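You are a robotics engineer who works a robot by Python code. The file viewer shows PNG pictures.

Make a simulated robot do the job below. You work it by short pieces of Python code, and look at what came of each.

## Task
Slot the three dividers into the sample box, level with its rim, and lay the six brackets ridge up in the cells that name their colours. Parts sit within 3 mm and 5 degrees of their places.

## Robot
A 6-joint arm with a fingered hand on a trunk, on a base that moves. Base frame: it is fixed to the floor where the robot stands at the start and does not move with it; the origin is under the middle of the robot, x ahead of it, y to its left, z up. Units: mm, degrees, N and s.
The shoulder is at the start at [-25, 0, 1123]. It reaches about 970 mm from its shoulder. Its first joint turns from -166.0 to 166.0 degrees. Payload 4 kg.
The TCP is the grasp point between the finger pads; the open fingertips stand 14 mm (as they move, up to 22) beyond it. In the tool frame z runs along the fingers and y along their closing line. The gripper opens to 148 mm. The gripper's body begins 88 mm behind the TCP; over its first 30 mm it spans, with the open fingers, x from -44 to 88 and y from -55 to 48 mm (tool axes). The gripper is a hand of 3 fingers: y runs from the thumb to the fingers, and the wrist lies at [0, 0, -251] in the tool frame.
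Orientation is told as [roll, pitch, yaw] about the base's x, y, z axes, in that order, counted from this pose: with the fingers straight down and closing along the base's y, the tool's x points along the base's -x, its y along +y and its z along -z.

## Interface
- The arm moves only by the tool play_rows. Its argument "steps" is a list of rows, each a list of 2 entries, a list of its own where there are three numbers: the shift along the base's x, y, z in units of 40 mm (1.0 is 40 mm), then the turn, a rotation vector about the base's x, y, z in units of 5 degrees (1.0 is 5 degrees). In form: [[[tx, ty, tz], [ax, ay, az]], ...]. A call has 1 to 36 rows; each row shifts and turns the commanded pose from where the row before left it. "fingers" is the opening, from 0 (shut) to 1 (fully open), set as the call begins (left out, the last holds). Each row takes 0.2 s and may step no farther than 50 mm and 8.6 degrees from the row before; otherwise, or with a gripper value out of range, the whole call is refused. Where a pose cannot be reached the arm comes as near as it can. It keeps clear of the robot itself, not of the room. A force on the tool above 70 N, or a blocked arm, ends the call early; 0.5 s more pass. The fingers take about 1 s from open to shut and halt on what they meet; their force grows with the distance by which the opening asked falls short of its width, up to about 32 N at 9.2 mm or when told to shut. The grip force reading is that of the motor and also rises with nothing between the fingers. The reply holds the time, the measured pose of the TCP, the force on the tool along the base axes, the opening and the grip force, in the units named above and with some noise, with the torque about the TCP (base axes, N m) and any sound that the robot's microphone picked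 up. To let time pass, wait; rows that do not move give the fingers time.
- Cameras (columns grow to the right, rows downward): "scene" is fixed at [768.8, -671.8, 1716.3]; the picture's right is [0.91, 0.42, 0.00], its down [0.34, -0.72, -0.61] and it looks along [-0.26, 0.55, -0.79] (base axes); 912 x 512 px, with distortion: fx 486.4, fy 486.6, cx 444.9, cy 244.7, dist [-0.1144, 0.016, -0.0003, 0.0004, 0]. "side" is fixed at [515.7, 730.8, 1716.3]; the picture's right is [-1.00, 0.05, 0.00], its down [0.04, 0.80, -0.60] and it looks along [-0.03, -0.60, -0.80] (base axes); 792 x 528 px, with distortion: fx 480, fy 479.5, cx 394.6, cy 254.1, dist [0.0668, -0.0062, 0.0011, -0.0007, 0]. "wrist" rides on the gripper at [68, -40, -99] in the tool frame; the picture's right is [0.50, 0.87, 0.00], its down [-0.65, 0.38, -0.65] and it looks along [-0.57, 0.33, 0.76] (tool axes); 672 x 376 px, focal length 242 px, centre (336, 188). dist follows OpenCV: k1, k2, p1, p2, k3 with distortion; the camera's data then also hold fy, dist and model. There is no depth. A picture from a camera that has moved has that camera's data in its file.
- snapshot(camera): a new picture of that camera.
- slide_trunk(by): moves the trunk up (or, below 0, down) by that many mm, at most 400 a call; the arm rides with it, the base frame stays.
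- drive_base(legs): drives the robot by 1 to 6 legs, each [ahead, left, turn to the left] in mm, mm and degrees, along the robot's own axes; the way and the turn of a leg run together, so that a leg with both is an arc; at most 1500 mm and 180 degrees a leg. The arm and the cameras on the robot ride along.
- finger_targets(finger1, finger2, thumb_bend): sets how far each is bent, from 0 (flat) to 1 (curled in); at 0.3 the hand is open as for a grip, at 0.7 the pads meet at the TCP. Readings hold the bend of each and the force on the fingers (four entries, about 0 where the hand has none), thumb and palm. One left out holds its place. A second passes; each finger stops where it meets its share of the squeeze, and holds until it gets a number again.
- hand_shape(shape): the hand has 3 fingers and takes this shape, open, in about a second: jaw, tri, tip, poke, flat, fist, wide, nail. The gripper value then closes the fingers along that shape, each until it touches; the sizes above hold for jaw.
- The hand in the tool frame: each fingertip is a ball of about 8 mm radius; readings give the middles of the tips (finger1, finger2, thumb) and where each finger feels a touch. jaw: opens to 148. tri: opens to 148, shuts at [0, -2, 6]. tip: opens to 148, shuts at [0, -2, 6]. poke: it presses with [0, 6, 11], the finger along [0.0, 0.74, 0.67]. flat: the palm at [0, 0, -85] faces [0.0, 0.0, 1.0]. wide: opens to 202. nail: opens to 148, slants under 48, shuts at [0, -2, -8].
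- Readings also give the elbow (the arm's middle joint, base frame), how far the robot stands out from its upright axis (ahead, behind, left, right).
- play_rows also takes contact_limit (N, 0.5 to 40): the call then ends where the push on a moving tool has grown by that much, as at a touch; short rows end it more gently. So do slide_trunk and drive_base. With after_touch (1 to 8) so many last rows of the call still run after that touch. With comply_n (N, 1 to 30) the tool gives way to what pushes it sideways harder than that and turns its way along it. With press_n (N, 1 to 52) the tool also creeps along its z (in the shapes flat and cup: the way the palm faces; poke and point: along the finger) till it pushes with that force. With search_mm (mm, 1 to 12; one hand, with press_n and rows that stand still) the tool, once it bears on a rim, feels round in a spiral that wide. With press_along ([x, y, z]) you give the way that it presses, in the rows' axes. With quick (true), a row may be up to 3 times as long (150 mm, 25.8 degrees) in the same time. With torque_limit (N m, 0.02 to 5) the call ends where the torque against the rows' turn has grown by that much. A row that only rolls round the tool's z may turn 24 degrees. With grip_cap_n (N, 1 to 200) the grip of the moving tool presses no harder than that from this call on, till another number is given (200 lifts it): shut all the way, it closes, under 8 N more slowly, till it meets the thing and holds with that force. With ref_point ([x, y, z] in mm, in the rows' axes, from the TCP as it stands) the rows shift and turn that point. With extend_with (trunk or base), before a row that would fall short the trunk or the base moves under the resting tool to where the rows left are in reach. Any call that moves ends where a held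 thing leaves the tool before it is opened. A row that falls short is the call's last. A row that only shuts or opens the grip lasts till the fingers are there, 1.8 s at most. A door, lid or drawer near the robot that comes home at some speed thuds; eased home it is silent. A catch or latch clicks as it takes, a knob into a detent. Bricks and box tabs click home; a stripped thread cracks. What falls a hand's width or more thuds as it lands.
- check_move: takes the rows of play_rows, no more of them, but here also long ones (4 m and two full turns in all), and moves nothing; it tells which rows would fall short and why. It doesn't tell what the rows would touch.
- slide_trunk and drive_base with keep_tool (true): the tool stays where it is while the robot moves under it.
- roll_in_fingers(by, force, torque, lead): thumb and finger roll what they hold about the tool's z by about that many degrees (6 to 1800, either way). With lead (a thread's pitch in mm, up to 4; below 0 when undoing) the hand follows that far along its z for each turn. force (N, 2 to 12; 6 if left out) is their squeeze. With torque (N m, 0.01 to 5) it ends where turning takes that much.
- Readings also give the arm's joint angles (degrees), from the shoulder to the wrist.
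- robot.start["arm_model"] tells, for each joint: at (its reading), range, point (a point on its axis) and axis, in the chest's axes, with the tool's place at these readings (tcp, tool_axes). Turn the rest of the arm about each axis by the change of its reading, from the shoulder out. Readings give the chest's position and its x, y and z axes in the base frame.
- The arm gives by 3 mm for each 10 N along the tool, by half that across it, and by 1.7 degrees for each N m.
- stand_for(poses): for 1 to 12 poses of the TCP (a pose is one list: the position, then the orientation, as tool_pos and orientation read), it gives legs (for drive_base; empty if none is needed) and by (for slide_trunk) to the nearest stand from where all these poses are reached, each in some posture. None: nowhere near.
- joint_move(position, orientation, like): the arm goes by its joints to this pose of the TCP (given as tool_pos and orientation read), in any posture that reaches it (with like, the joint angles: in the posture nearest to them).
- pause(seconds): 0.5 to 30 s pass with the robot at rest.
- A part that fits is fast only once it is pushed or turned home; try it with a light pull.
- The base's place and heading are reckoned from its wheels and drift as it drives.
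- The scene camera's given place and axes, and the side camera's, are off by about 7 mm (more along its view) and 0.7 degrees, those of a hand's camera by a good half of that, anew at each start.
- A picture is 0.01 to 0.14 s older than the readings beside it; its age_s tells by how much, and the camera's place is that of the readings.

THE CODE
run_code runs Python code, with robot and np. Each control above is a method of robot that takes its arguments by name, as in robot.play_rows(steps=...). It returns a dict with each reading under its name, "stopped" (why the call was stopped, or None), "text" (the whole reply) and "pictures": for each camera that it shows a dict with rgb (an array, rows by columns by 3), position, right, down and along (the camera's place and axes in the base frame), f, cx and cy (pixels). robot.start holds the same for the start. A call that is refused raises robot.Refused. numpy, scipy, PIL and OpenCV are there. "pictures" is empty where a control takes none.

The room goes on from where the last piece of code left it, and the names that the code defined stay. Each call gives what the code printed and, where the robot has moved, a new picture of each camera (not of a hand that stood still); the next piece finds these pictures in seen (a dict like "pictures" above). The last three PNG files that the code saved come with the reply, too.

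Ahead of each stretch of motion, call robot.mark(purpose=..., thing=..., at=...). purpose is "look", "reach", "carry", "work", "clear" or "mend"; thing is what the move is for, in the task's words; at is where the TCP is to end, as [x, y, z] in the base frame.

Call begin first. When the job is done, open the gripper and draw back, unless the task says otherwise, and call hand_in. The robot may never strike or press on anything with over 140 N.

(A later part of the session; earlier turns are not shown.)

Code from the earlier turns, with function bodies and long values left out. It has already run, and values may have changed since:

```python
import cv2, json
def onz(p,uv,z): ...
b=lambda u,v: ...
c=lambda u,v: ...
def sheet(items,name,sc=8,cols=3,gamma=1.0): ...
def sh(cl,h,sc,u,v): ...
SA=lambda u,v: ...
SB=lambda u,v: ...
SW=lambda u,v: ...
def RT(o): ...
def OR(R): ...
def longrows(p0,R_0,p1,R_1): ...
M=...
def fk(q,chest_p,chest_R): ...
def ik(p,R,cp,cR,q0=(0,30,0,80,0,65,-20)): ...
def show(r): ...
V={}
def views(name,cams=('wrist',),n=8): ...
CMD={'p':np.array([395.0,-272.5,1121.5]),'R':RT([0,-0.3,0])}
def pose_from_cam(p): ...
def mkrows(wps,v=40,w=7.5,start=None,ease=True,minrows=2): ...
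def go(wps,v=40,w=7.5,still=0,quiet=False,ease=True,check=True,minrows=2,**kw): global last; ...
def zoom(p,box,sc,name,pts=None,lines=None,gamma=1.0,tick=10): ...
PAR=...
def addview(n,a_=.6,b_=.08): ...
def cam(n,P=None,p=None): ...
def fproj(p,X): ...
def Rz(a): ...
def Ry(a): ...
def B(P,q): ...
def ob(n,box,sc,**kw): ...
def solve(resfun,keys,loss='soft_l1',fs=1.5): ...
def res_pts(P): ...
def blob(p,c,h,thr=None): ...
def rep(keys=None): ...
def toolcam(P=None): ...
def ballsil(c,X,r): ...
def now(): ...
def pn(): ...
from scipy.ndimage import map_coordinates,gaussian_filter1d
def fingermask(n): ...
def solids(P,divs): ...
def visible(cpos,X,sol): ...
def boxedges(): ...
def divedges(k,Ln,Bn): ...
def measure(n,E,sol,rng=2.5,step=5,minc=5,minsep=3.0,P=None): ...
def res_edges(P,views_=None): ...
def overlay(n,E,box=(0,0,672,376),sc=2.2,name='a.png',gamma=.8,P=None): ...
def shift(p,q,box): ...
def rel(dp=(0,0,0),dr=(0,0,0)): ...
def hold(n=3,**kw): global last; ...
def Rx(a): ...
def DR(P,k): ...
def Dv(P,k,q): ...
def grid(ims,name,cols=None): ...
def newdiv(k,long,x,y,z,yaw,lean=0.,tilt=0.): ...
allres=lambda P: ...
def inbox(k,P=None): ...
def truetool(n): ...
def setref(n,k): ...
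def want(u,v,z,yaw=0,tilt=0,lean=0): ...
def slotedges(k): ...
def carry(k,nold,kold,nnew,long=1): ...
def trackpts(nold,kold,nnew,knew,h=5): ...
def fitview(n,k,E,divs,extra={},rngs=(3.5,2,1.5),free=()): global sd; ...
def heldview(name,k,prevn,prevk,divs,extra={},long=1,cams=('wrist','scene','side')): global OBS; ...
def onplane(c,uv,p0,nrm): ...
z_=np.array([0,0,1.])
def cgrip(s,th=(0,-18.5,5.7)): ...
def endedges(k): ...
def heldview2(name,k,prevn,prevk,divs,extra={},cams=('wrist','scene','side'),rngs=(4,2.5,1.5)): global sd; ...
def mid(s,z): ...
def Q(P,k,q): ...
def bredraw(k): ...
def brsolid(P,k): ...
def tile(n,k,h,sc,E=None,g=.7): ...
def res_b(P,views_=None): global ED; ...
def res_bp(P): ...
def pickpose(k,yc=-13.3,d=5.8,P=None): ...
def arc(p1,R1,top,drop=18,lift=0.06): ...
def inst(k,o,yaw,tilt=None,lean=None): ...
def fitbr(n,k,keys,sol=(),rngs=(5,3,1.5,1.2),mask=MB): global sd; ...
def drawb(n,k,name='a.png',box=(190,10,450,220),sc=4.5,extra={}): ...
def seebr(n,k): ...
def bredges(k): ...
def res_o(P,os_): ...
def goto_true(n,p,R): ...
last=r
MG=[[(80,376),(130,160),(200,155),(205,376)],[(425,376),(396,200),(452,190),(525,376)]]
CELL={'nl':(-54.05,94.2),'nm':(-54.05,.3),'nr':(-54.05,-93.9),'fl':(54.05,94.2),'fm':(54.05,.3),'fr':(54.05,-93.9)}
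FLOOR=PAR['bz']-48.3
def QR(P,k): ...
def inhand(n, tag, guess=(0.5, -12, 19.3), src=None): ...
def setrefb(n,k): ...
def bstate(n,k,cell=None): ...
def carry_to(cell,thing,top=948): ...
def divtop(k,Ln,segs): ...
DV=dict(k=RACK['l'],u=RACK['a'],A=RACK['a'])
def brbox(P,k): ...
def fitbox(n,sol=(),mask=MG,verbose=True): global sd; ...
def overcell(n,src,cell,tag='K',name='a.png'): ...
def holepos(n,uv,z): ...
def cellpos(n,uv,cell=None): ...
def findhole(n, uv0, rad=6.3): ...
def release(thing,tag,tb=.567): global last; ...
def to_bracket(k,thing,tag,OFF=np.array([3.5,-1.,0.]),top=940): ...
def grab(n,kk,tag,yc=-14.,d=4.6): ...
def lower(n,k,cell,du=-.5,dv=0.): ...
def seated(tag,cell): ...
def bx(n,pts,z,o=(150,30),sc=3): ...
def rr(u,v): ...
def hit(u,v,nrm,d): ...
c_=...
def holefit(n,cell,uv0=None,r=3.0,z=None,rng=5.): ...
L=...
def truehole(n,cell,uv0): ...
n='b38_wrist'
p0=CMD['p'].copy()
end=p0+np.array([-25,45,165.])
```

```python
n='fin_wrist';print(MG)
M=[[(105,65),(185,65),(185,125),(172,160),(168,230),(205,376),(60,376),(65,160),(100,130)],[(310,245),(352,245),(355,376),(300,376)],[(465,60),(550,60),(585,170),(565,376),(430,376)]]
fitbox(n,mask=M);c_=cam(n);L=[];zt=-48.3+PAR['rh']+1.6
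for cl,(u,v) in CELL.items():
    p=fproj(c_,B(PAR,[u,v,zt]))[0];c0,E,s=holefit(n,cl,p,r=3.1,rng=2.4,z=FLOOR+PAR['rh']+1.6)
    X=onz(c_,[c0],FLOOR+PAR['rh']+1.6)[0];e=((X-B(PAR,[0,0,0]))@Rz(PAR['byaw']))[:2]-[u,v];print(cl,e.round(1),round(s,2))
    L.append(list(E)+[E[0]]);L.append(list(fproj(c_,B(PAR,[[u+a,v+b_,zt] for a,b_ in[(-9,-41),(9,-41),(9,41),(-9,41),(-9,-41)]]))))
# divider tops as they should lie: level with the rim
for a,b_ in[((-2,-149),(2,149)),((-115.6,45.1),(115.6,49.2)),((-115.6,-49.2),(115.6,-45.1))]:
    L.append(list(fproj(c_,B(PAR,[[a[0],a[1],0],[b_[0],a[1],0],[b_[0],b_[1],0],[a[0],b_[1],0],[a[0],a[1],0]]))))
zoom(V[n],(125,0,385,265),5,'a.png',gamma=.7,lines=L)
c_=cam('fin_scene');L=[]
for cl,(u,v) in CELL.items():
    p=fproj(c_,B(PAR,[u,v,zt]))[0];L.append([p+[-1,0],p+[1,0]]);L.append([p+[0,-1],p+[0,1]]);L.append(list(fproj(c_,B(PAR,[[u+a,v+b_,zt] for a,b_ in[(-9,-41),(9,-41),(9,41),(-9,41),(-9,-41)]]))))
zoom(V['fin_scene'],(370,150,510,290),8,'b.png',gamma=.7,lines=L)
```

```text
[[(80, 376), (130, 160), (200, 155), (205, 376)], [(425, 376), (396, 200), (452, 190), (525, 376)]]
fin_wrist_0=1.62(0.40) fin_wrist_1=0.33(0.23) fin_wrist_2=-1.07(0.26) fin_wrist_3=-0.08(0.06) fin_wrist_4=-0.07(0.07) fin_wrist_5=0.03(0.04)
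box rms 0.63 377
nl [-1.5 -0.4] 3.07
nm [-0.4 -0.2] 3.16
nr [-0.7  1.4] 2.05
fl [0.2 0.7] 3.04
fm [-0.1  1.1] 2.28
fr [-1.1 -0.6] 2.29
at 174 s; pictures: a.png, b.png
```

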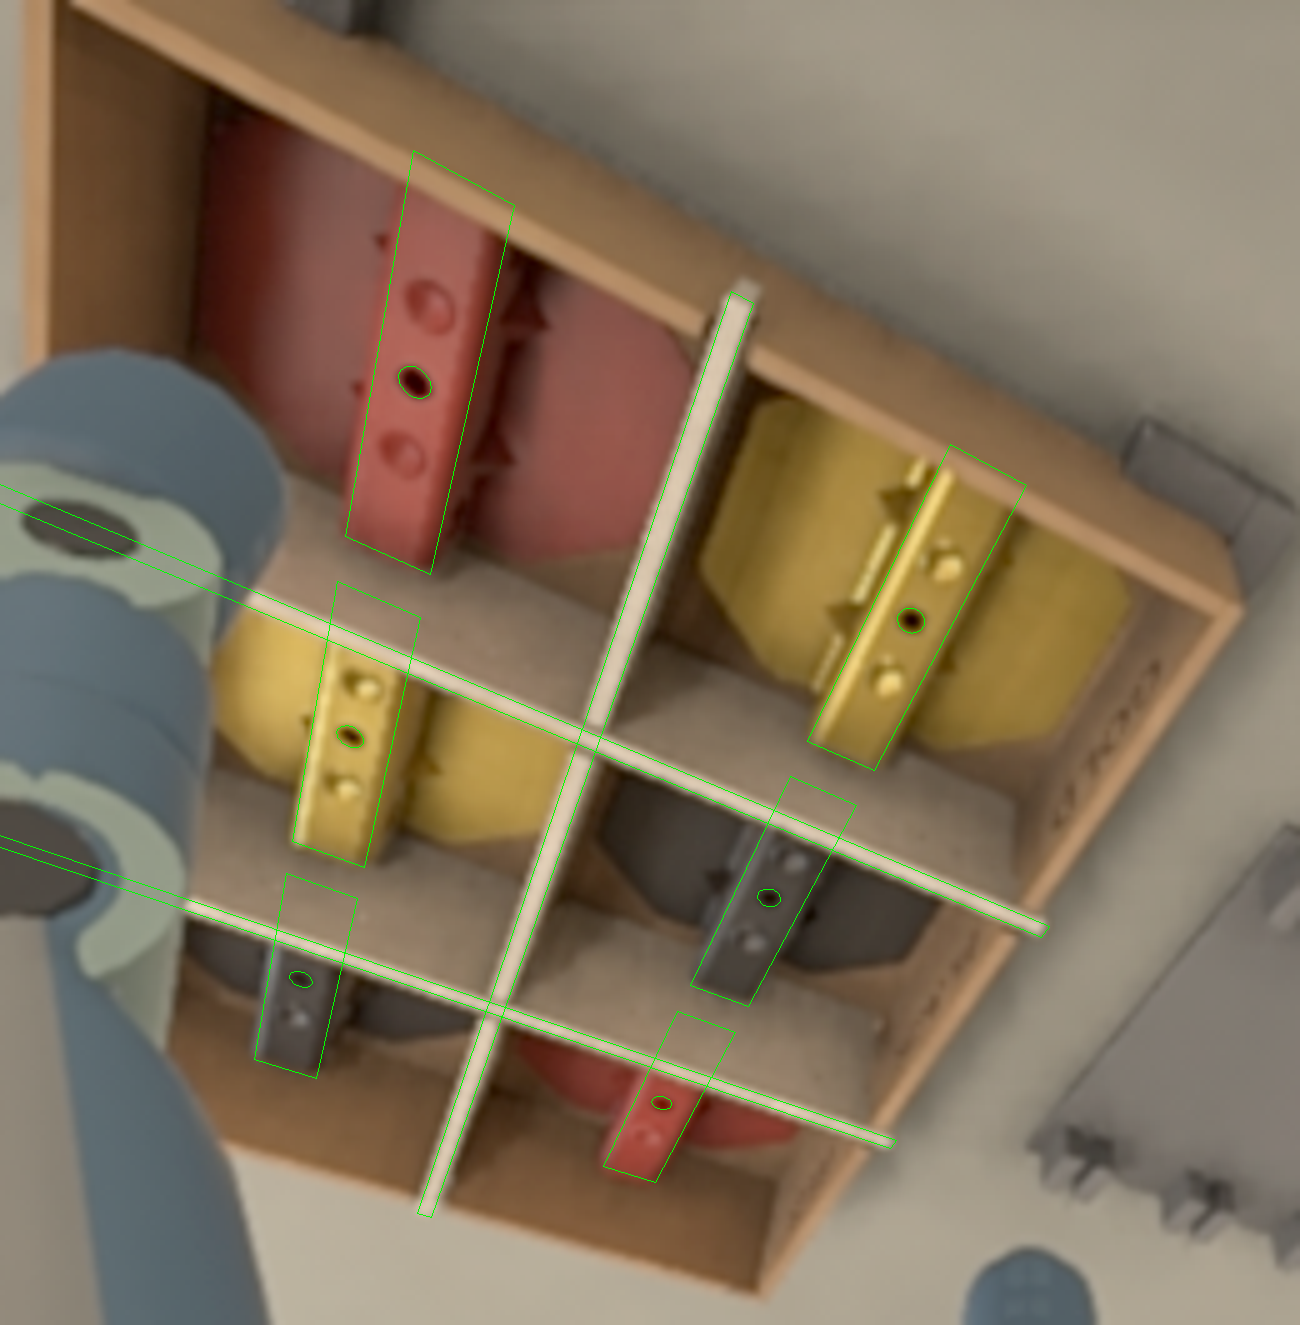

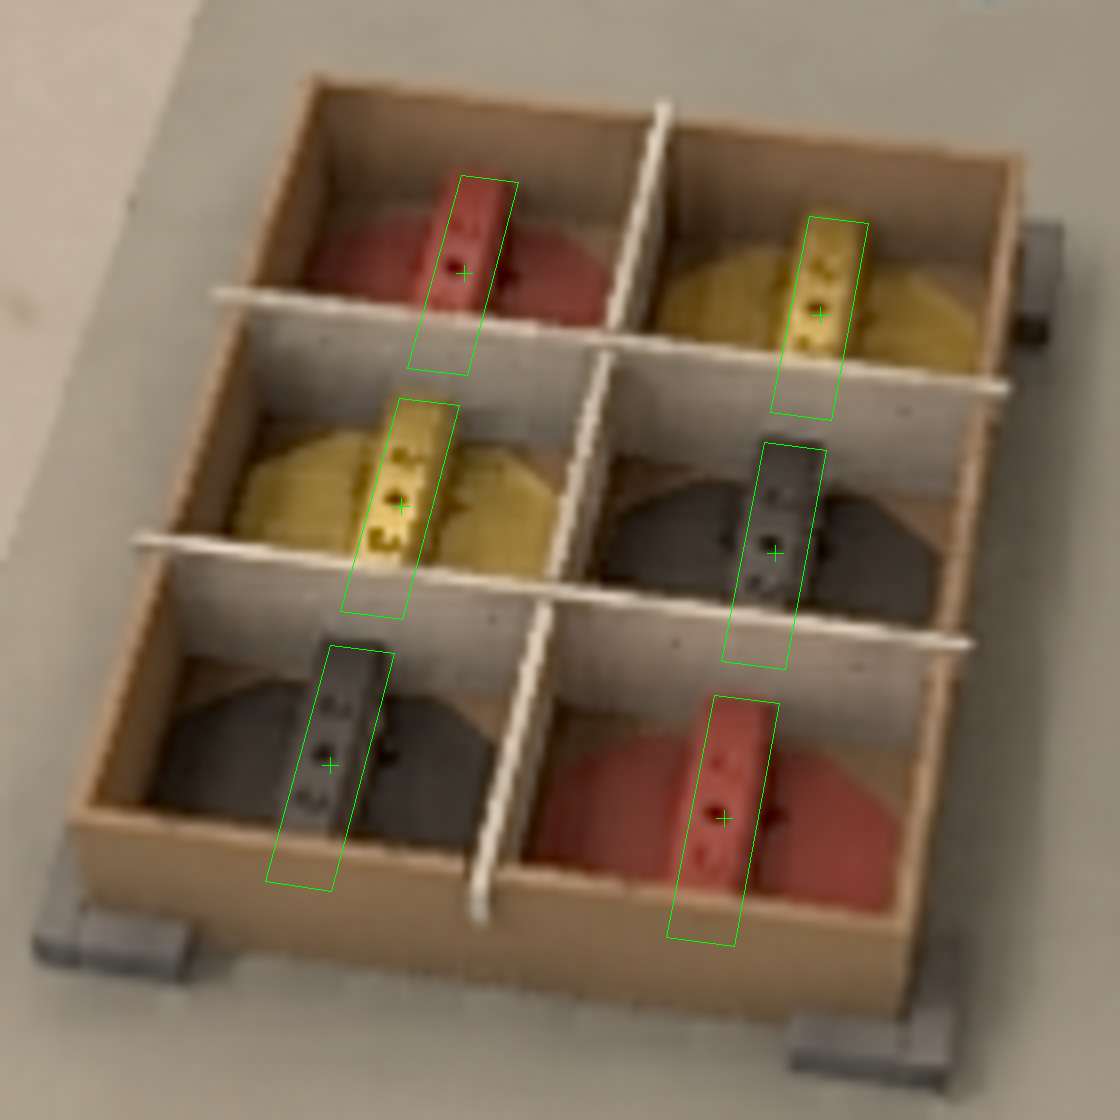

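```python
n='fin_scene';c_=cam(n);Wd,Ld=PAR['W']/2-PAR['t']/2,PAR['L']/2-PAR['t']/2
g=V[n]['rgb'].astype(np.float32).sum(2)
segs=[([0,-135,0],[0,135,0]),([-100,47.15,0],[100,47.15,0]),([-100,-47.15,0],[100,-47.15,0])]
P_=np.concatenate([fproj(c_,B(PAR,np.linspace(a,b_,80))) for a,b_ in segs])
best=max(((map_coordinates(g,[P_[:,1]+dy,P_[:,0]+dx],order=3).mean(),dx,dy) for dx in np.arange(-1.5,1.51,.1) for dy in np.arange(-1.5,1.51,.1)));print('divider tops shift',best)
sh_=np.array(best[1:]);L=[]
L.append(list(fproj(c_,B(PAR,[[-Wd,-Ld,0],[Wd,-Ld,0],[Wd,Ld,0],[-Wd,Ld,0],[-Wd,-Ld,0]]))+sh_))
for cl,(u,v) in CELL.items():
    p=fproj(c_,B(PAR,[u,v,zt]))[0]+sh_;L.append([p+[-1,0],p+[1,0]]);L.append([p+[0,-1],p+[0,1]])
    G=np.array([[dx,dy] for dx in np.arange(-2,2.01,.1) for dy in np.arange(-2,2.01,.1)])+p;q=G[np.argmin(map_coordinates(g,[G[:,1],G[:,0]],order=3))]
    X=onz(c_,[q-sh_],FLOOR+PAR['rh']+1.6)[0];print(cl,(((X-B(PAR,[0,0,0]))@Rz(PAR['byaw']))[:2]-[u,v]).round(1))
zoom(V[n],(370,150,510,290),8,'b.png',gamma=.7,lines=L)
```

```text
divider tops shift (np.float32(477.58255), np.float64(-0.7999999999999994), np.float64(-0.7999999999999994))
nl [-1.  -0.2]
nm [-0.1  0.6]
nr [-0.8  1.8]
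fl [0.3 1.1]
fm [0.  1.5]
fr [-0.3 -0.9]
at 174 s; pictures: b.png
```

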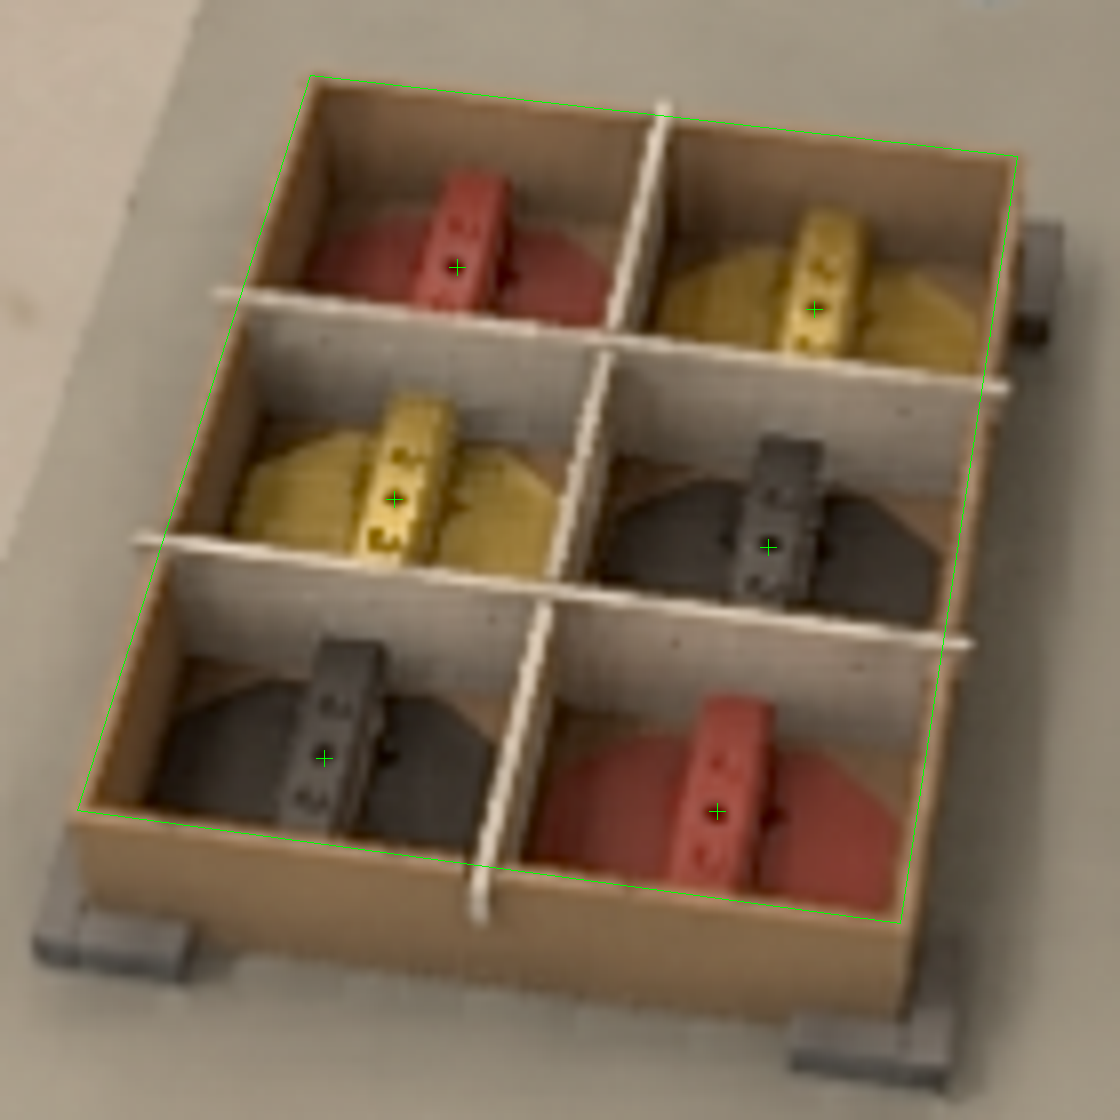

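Request:
hand_in()

```text
Handed in.
```

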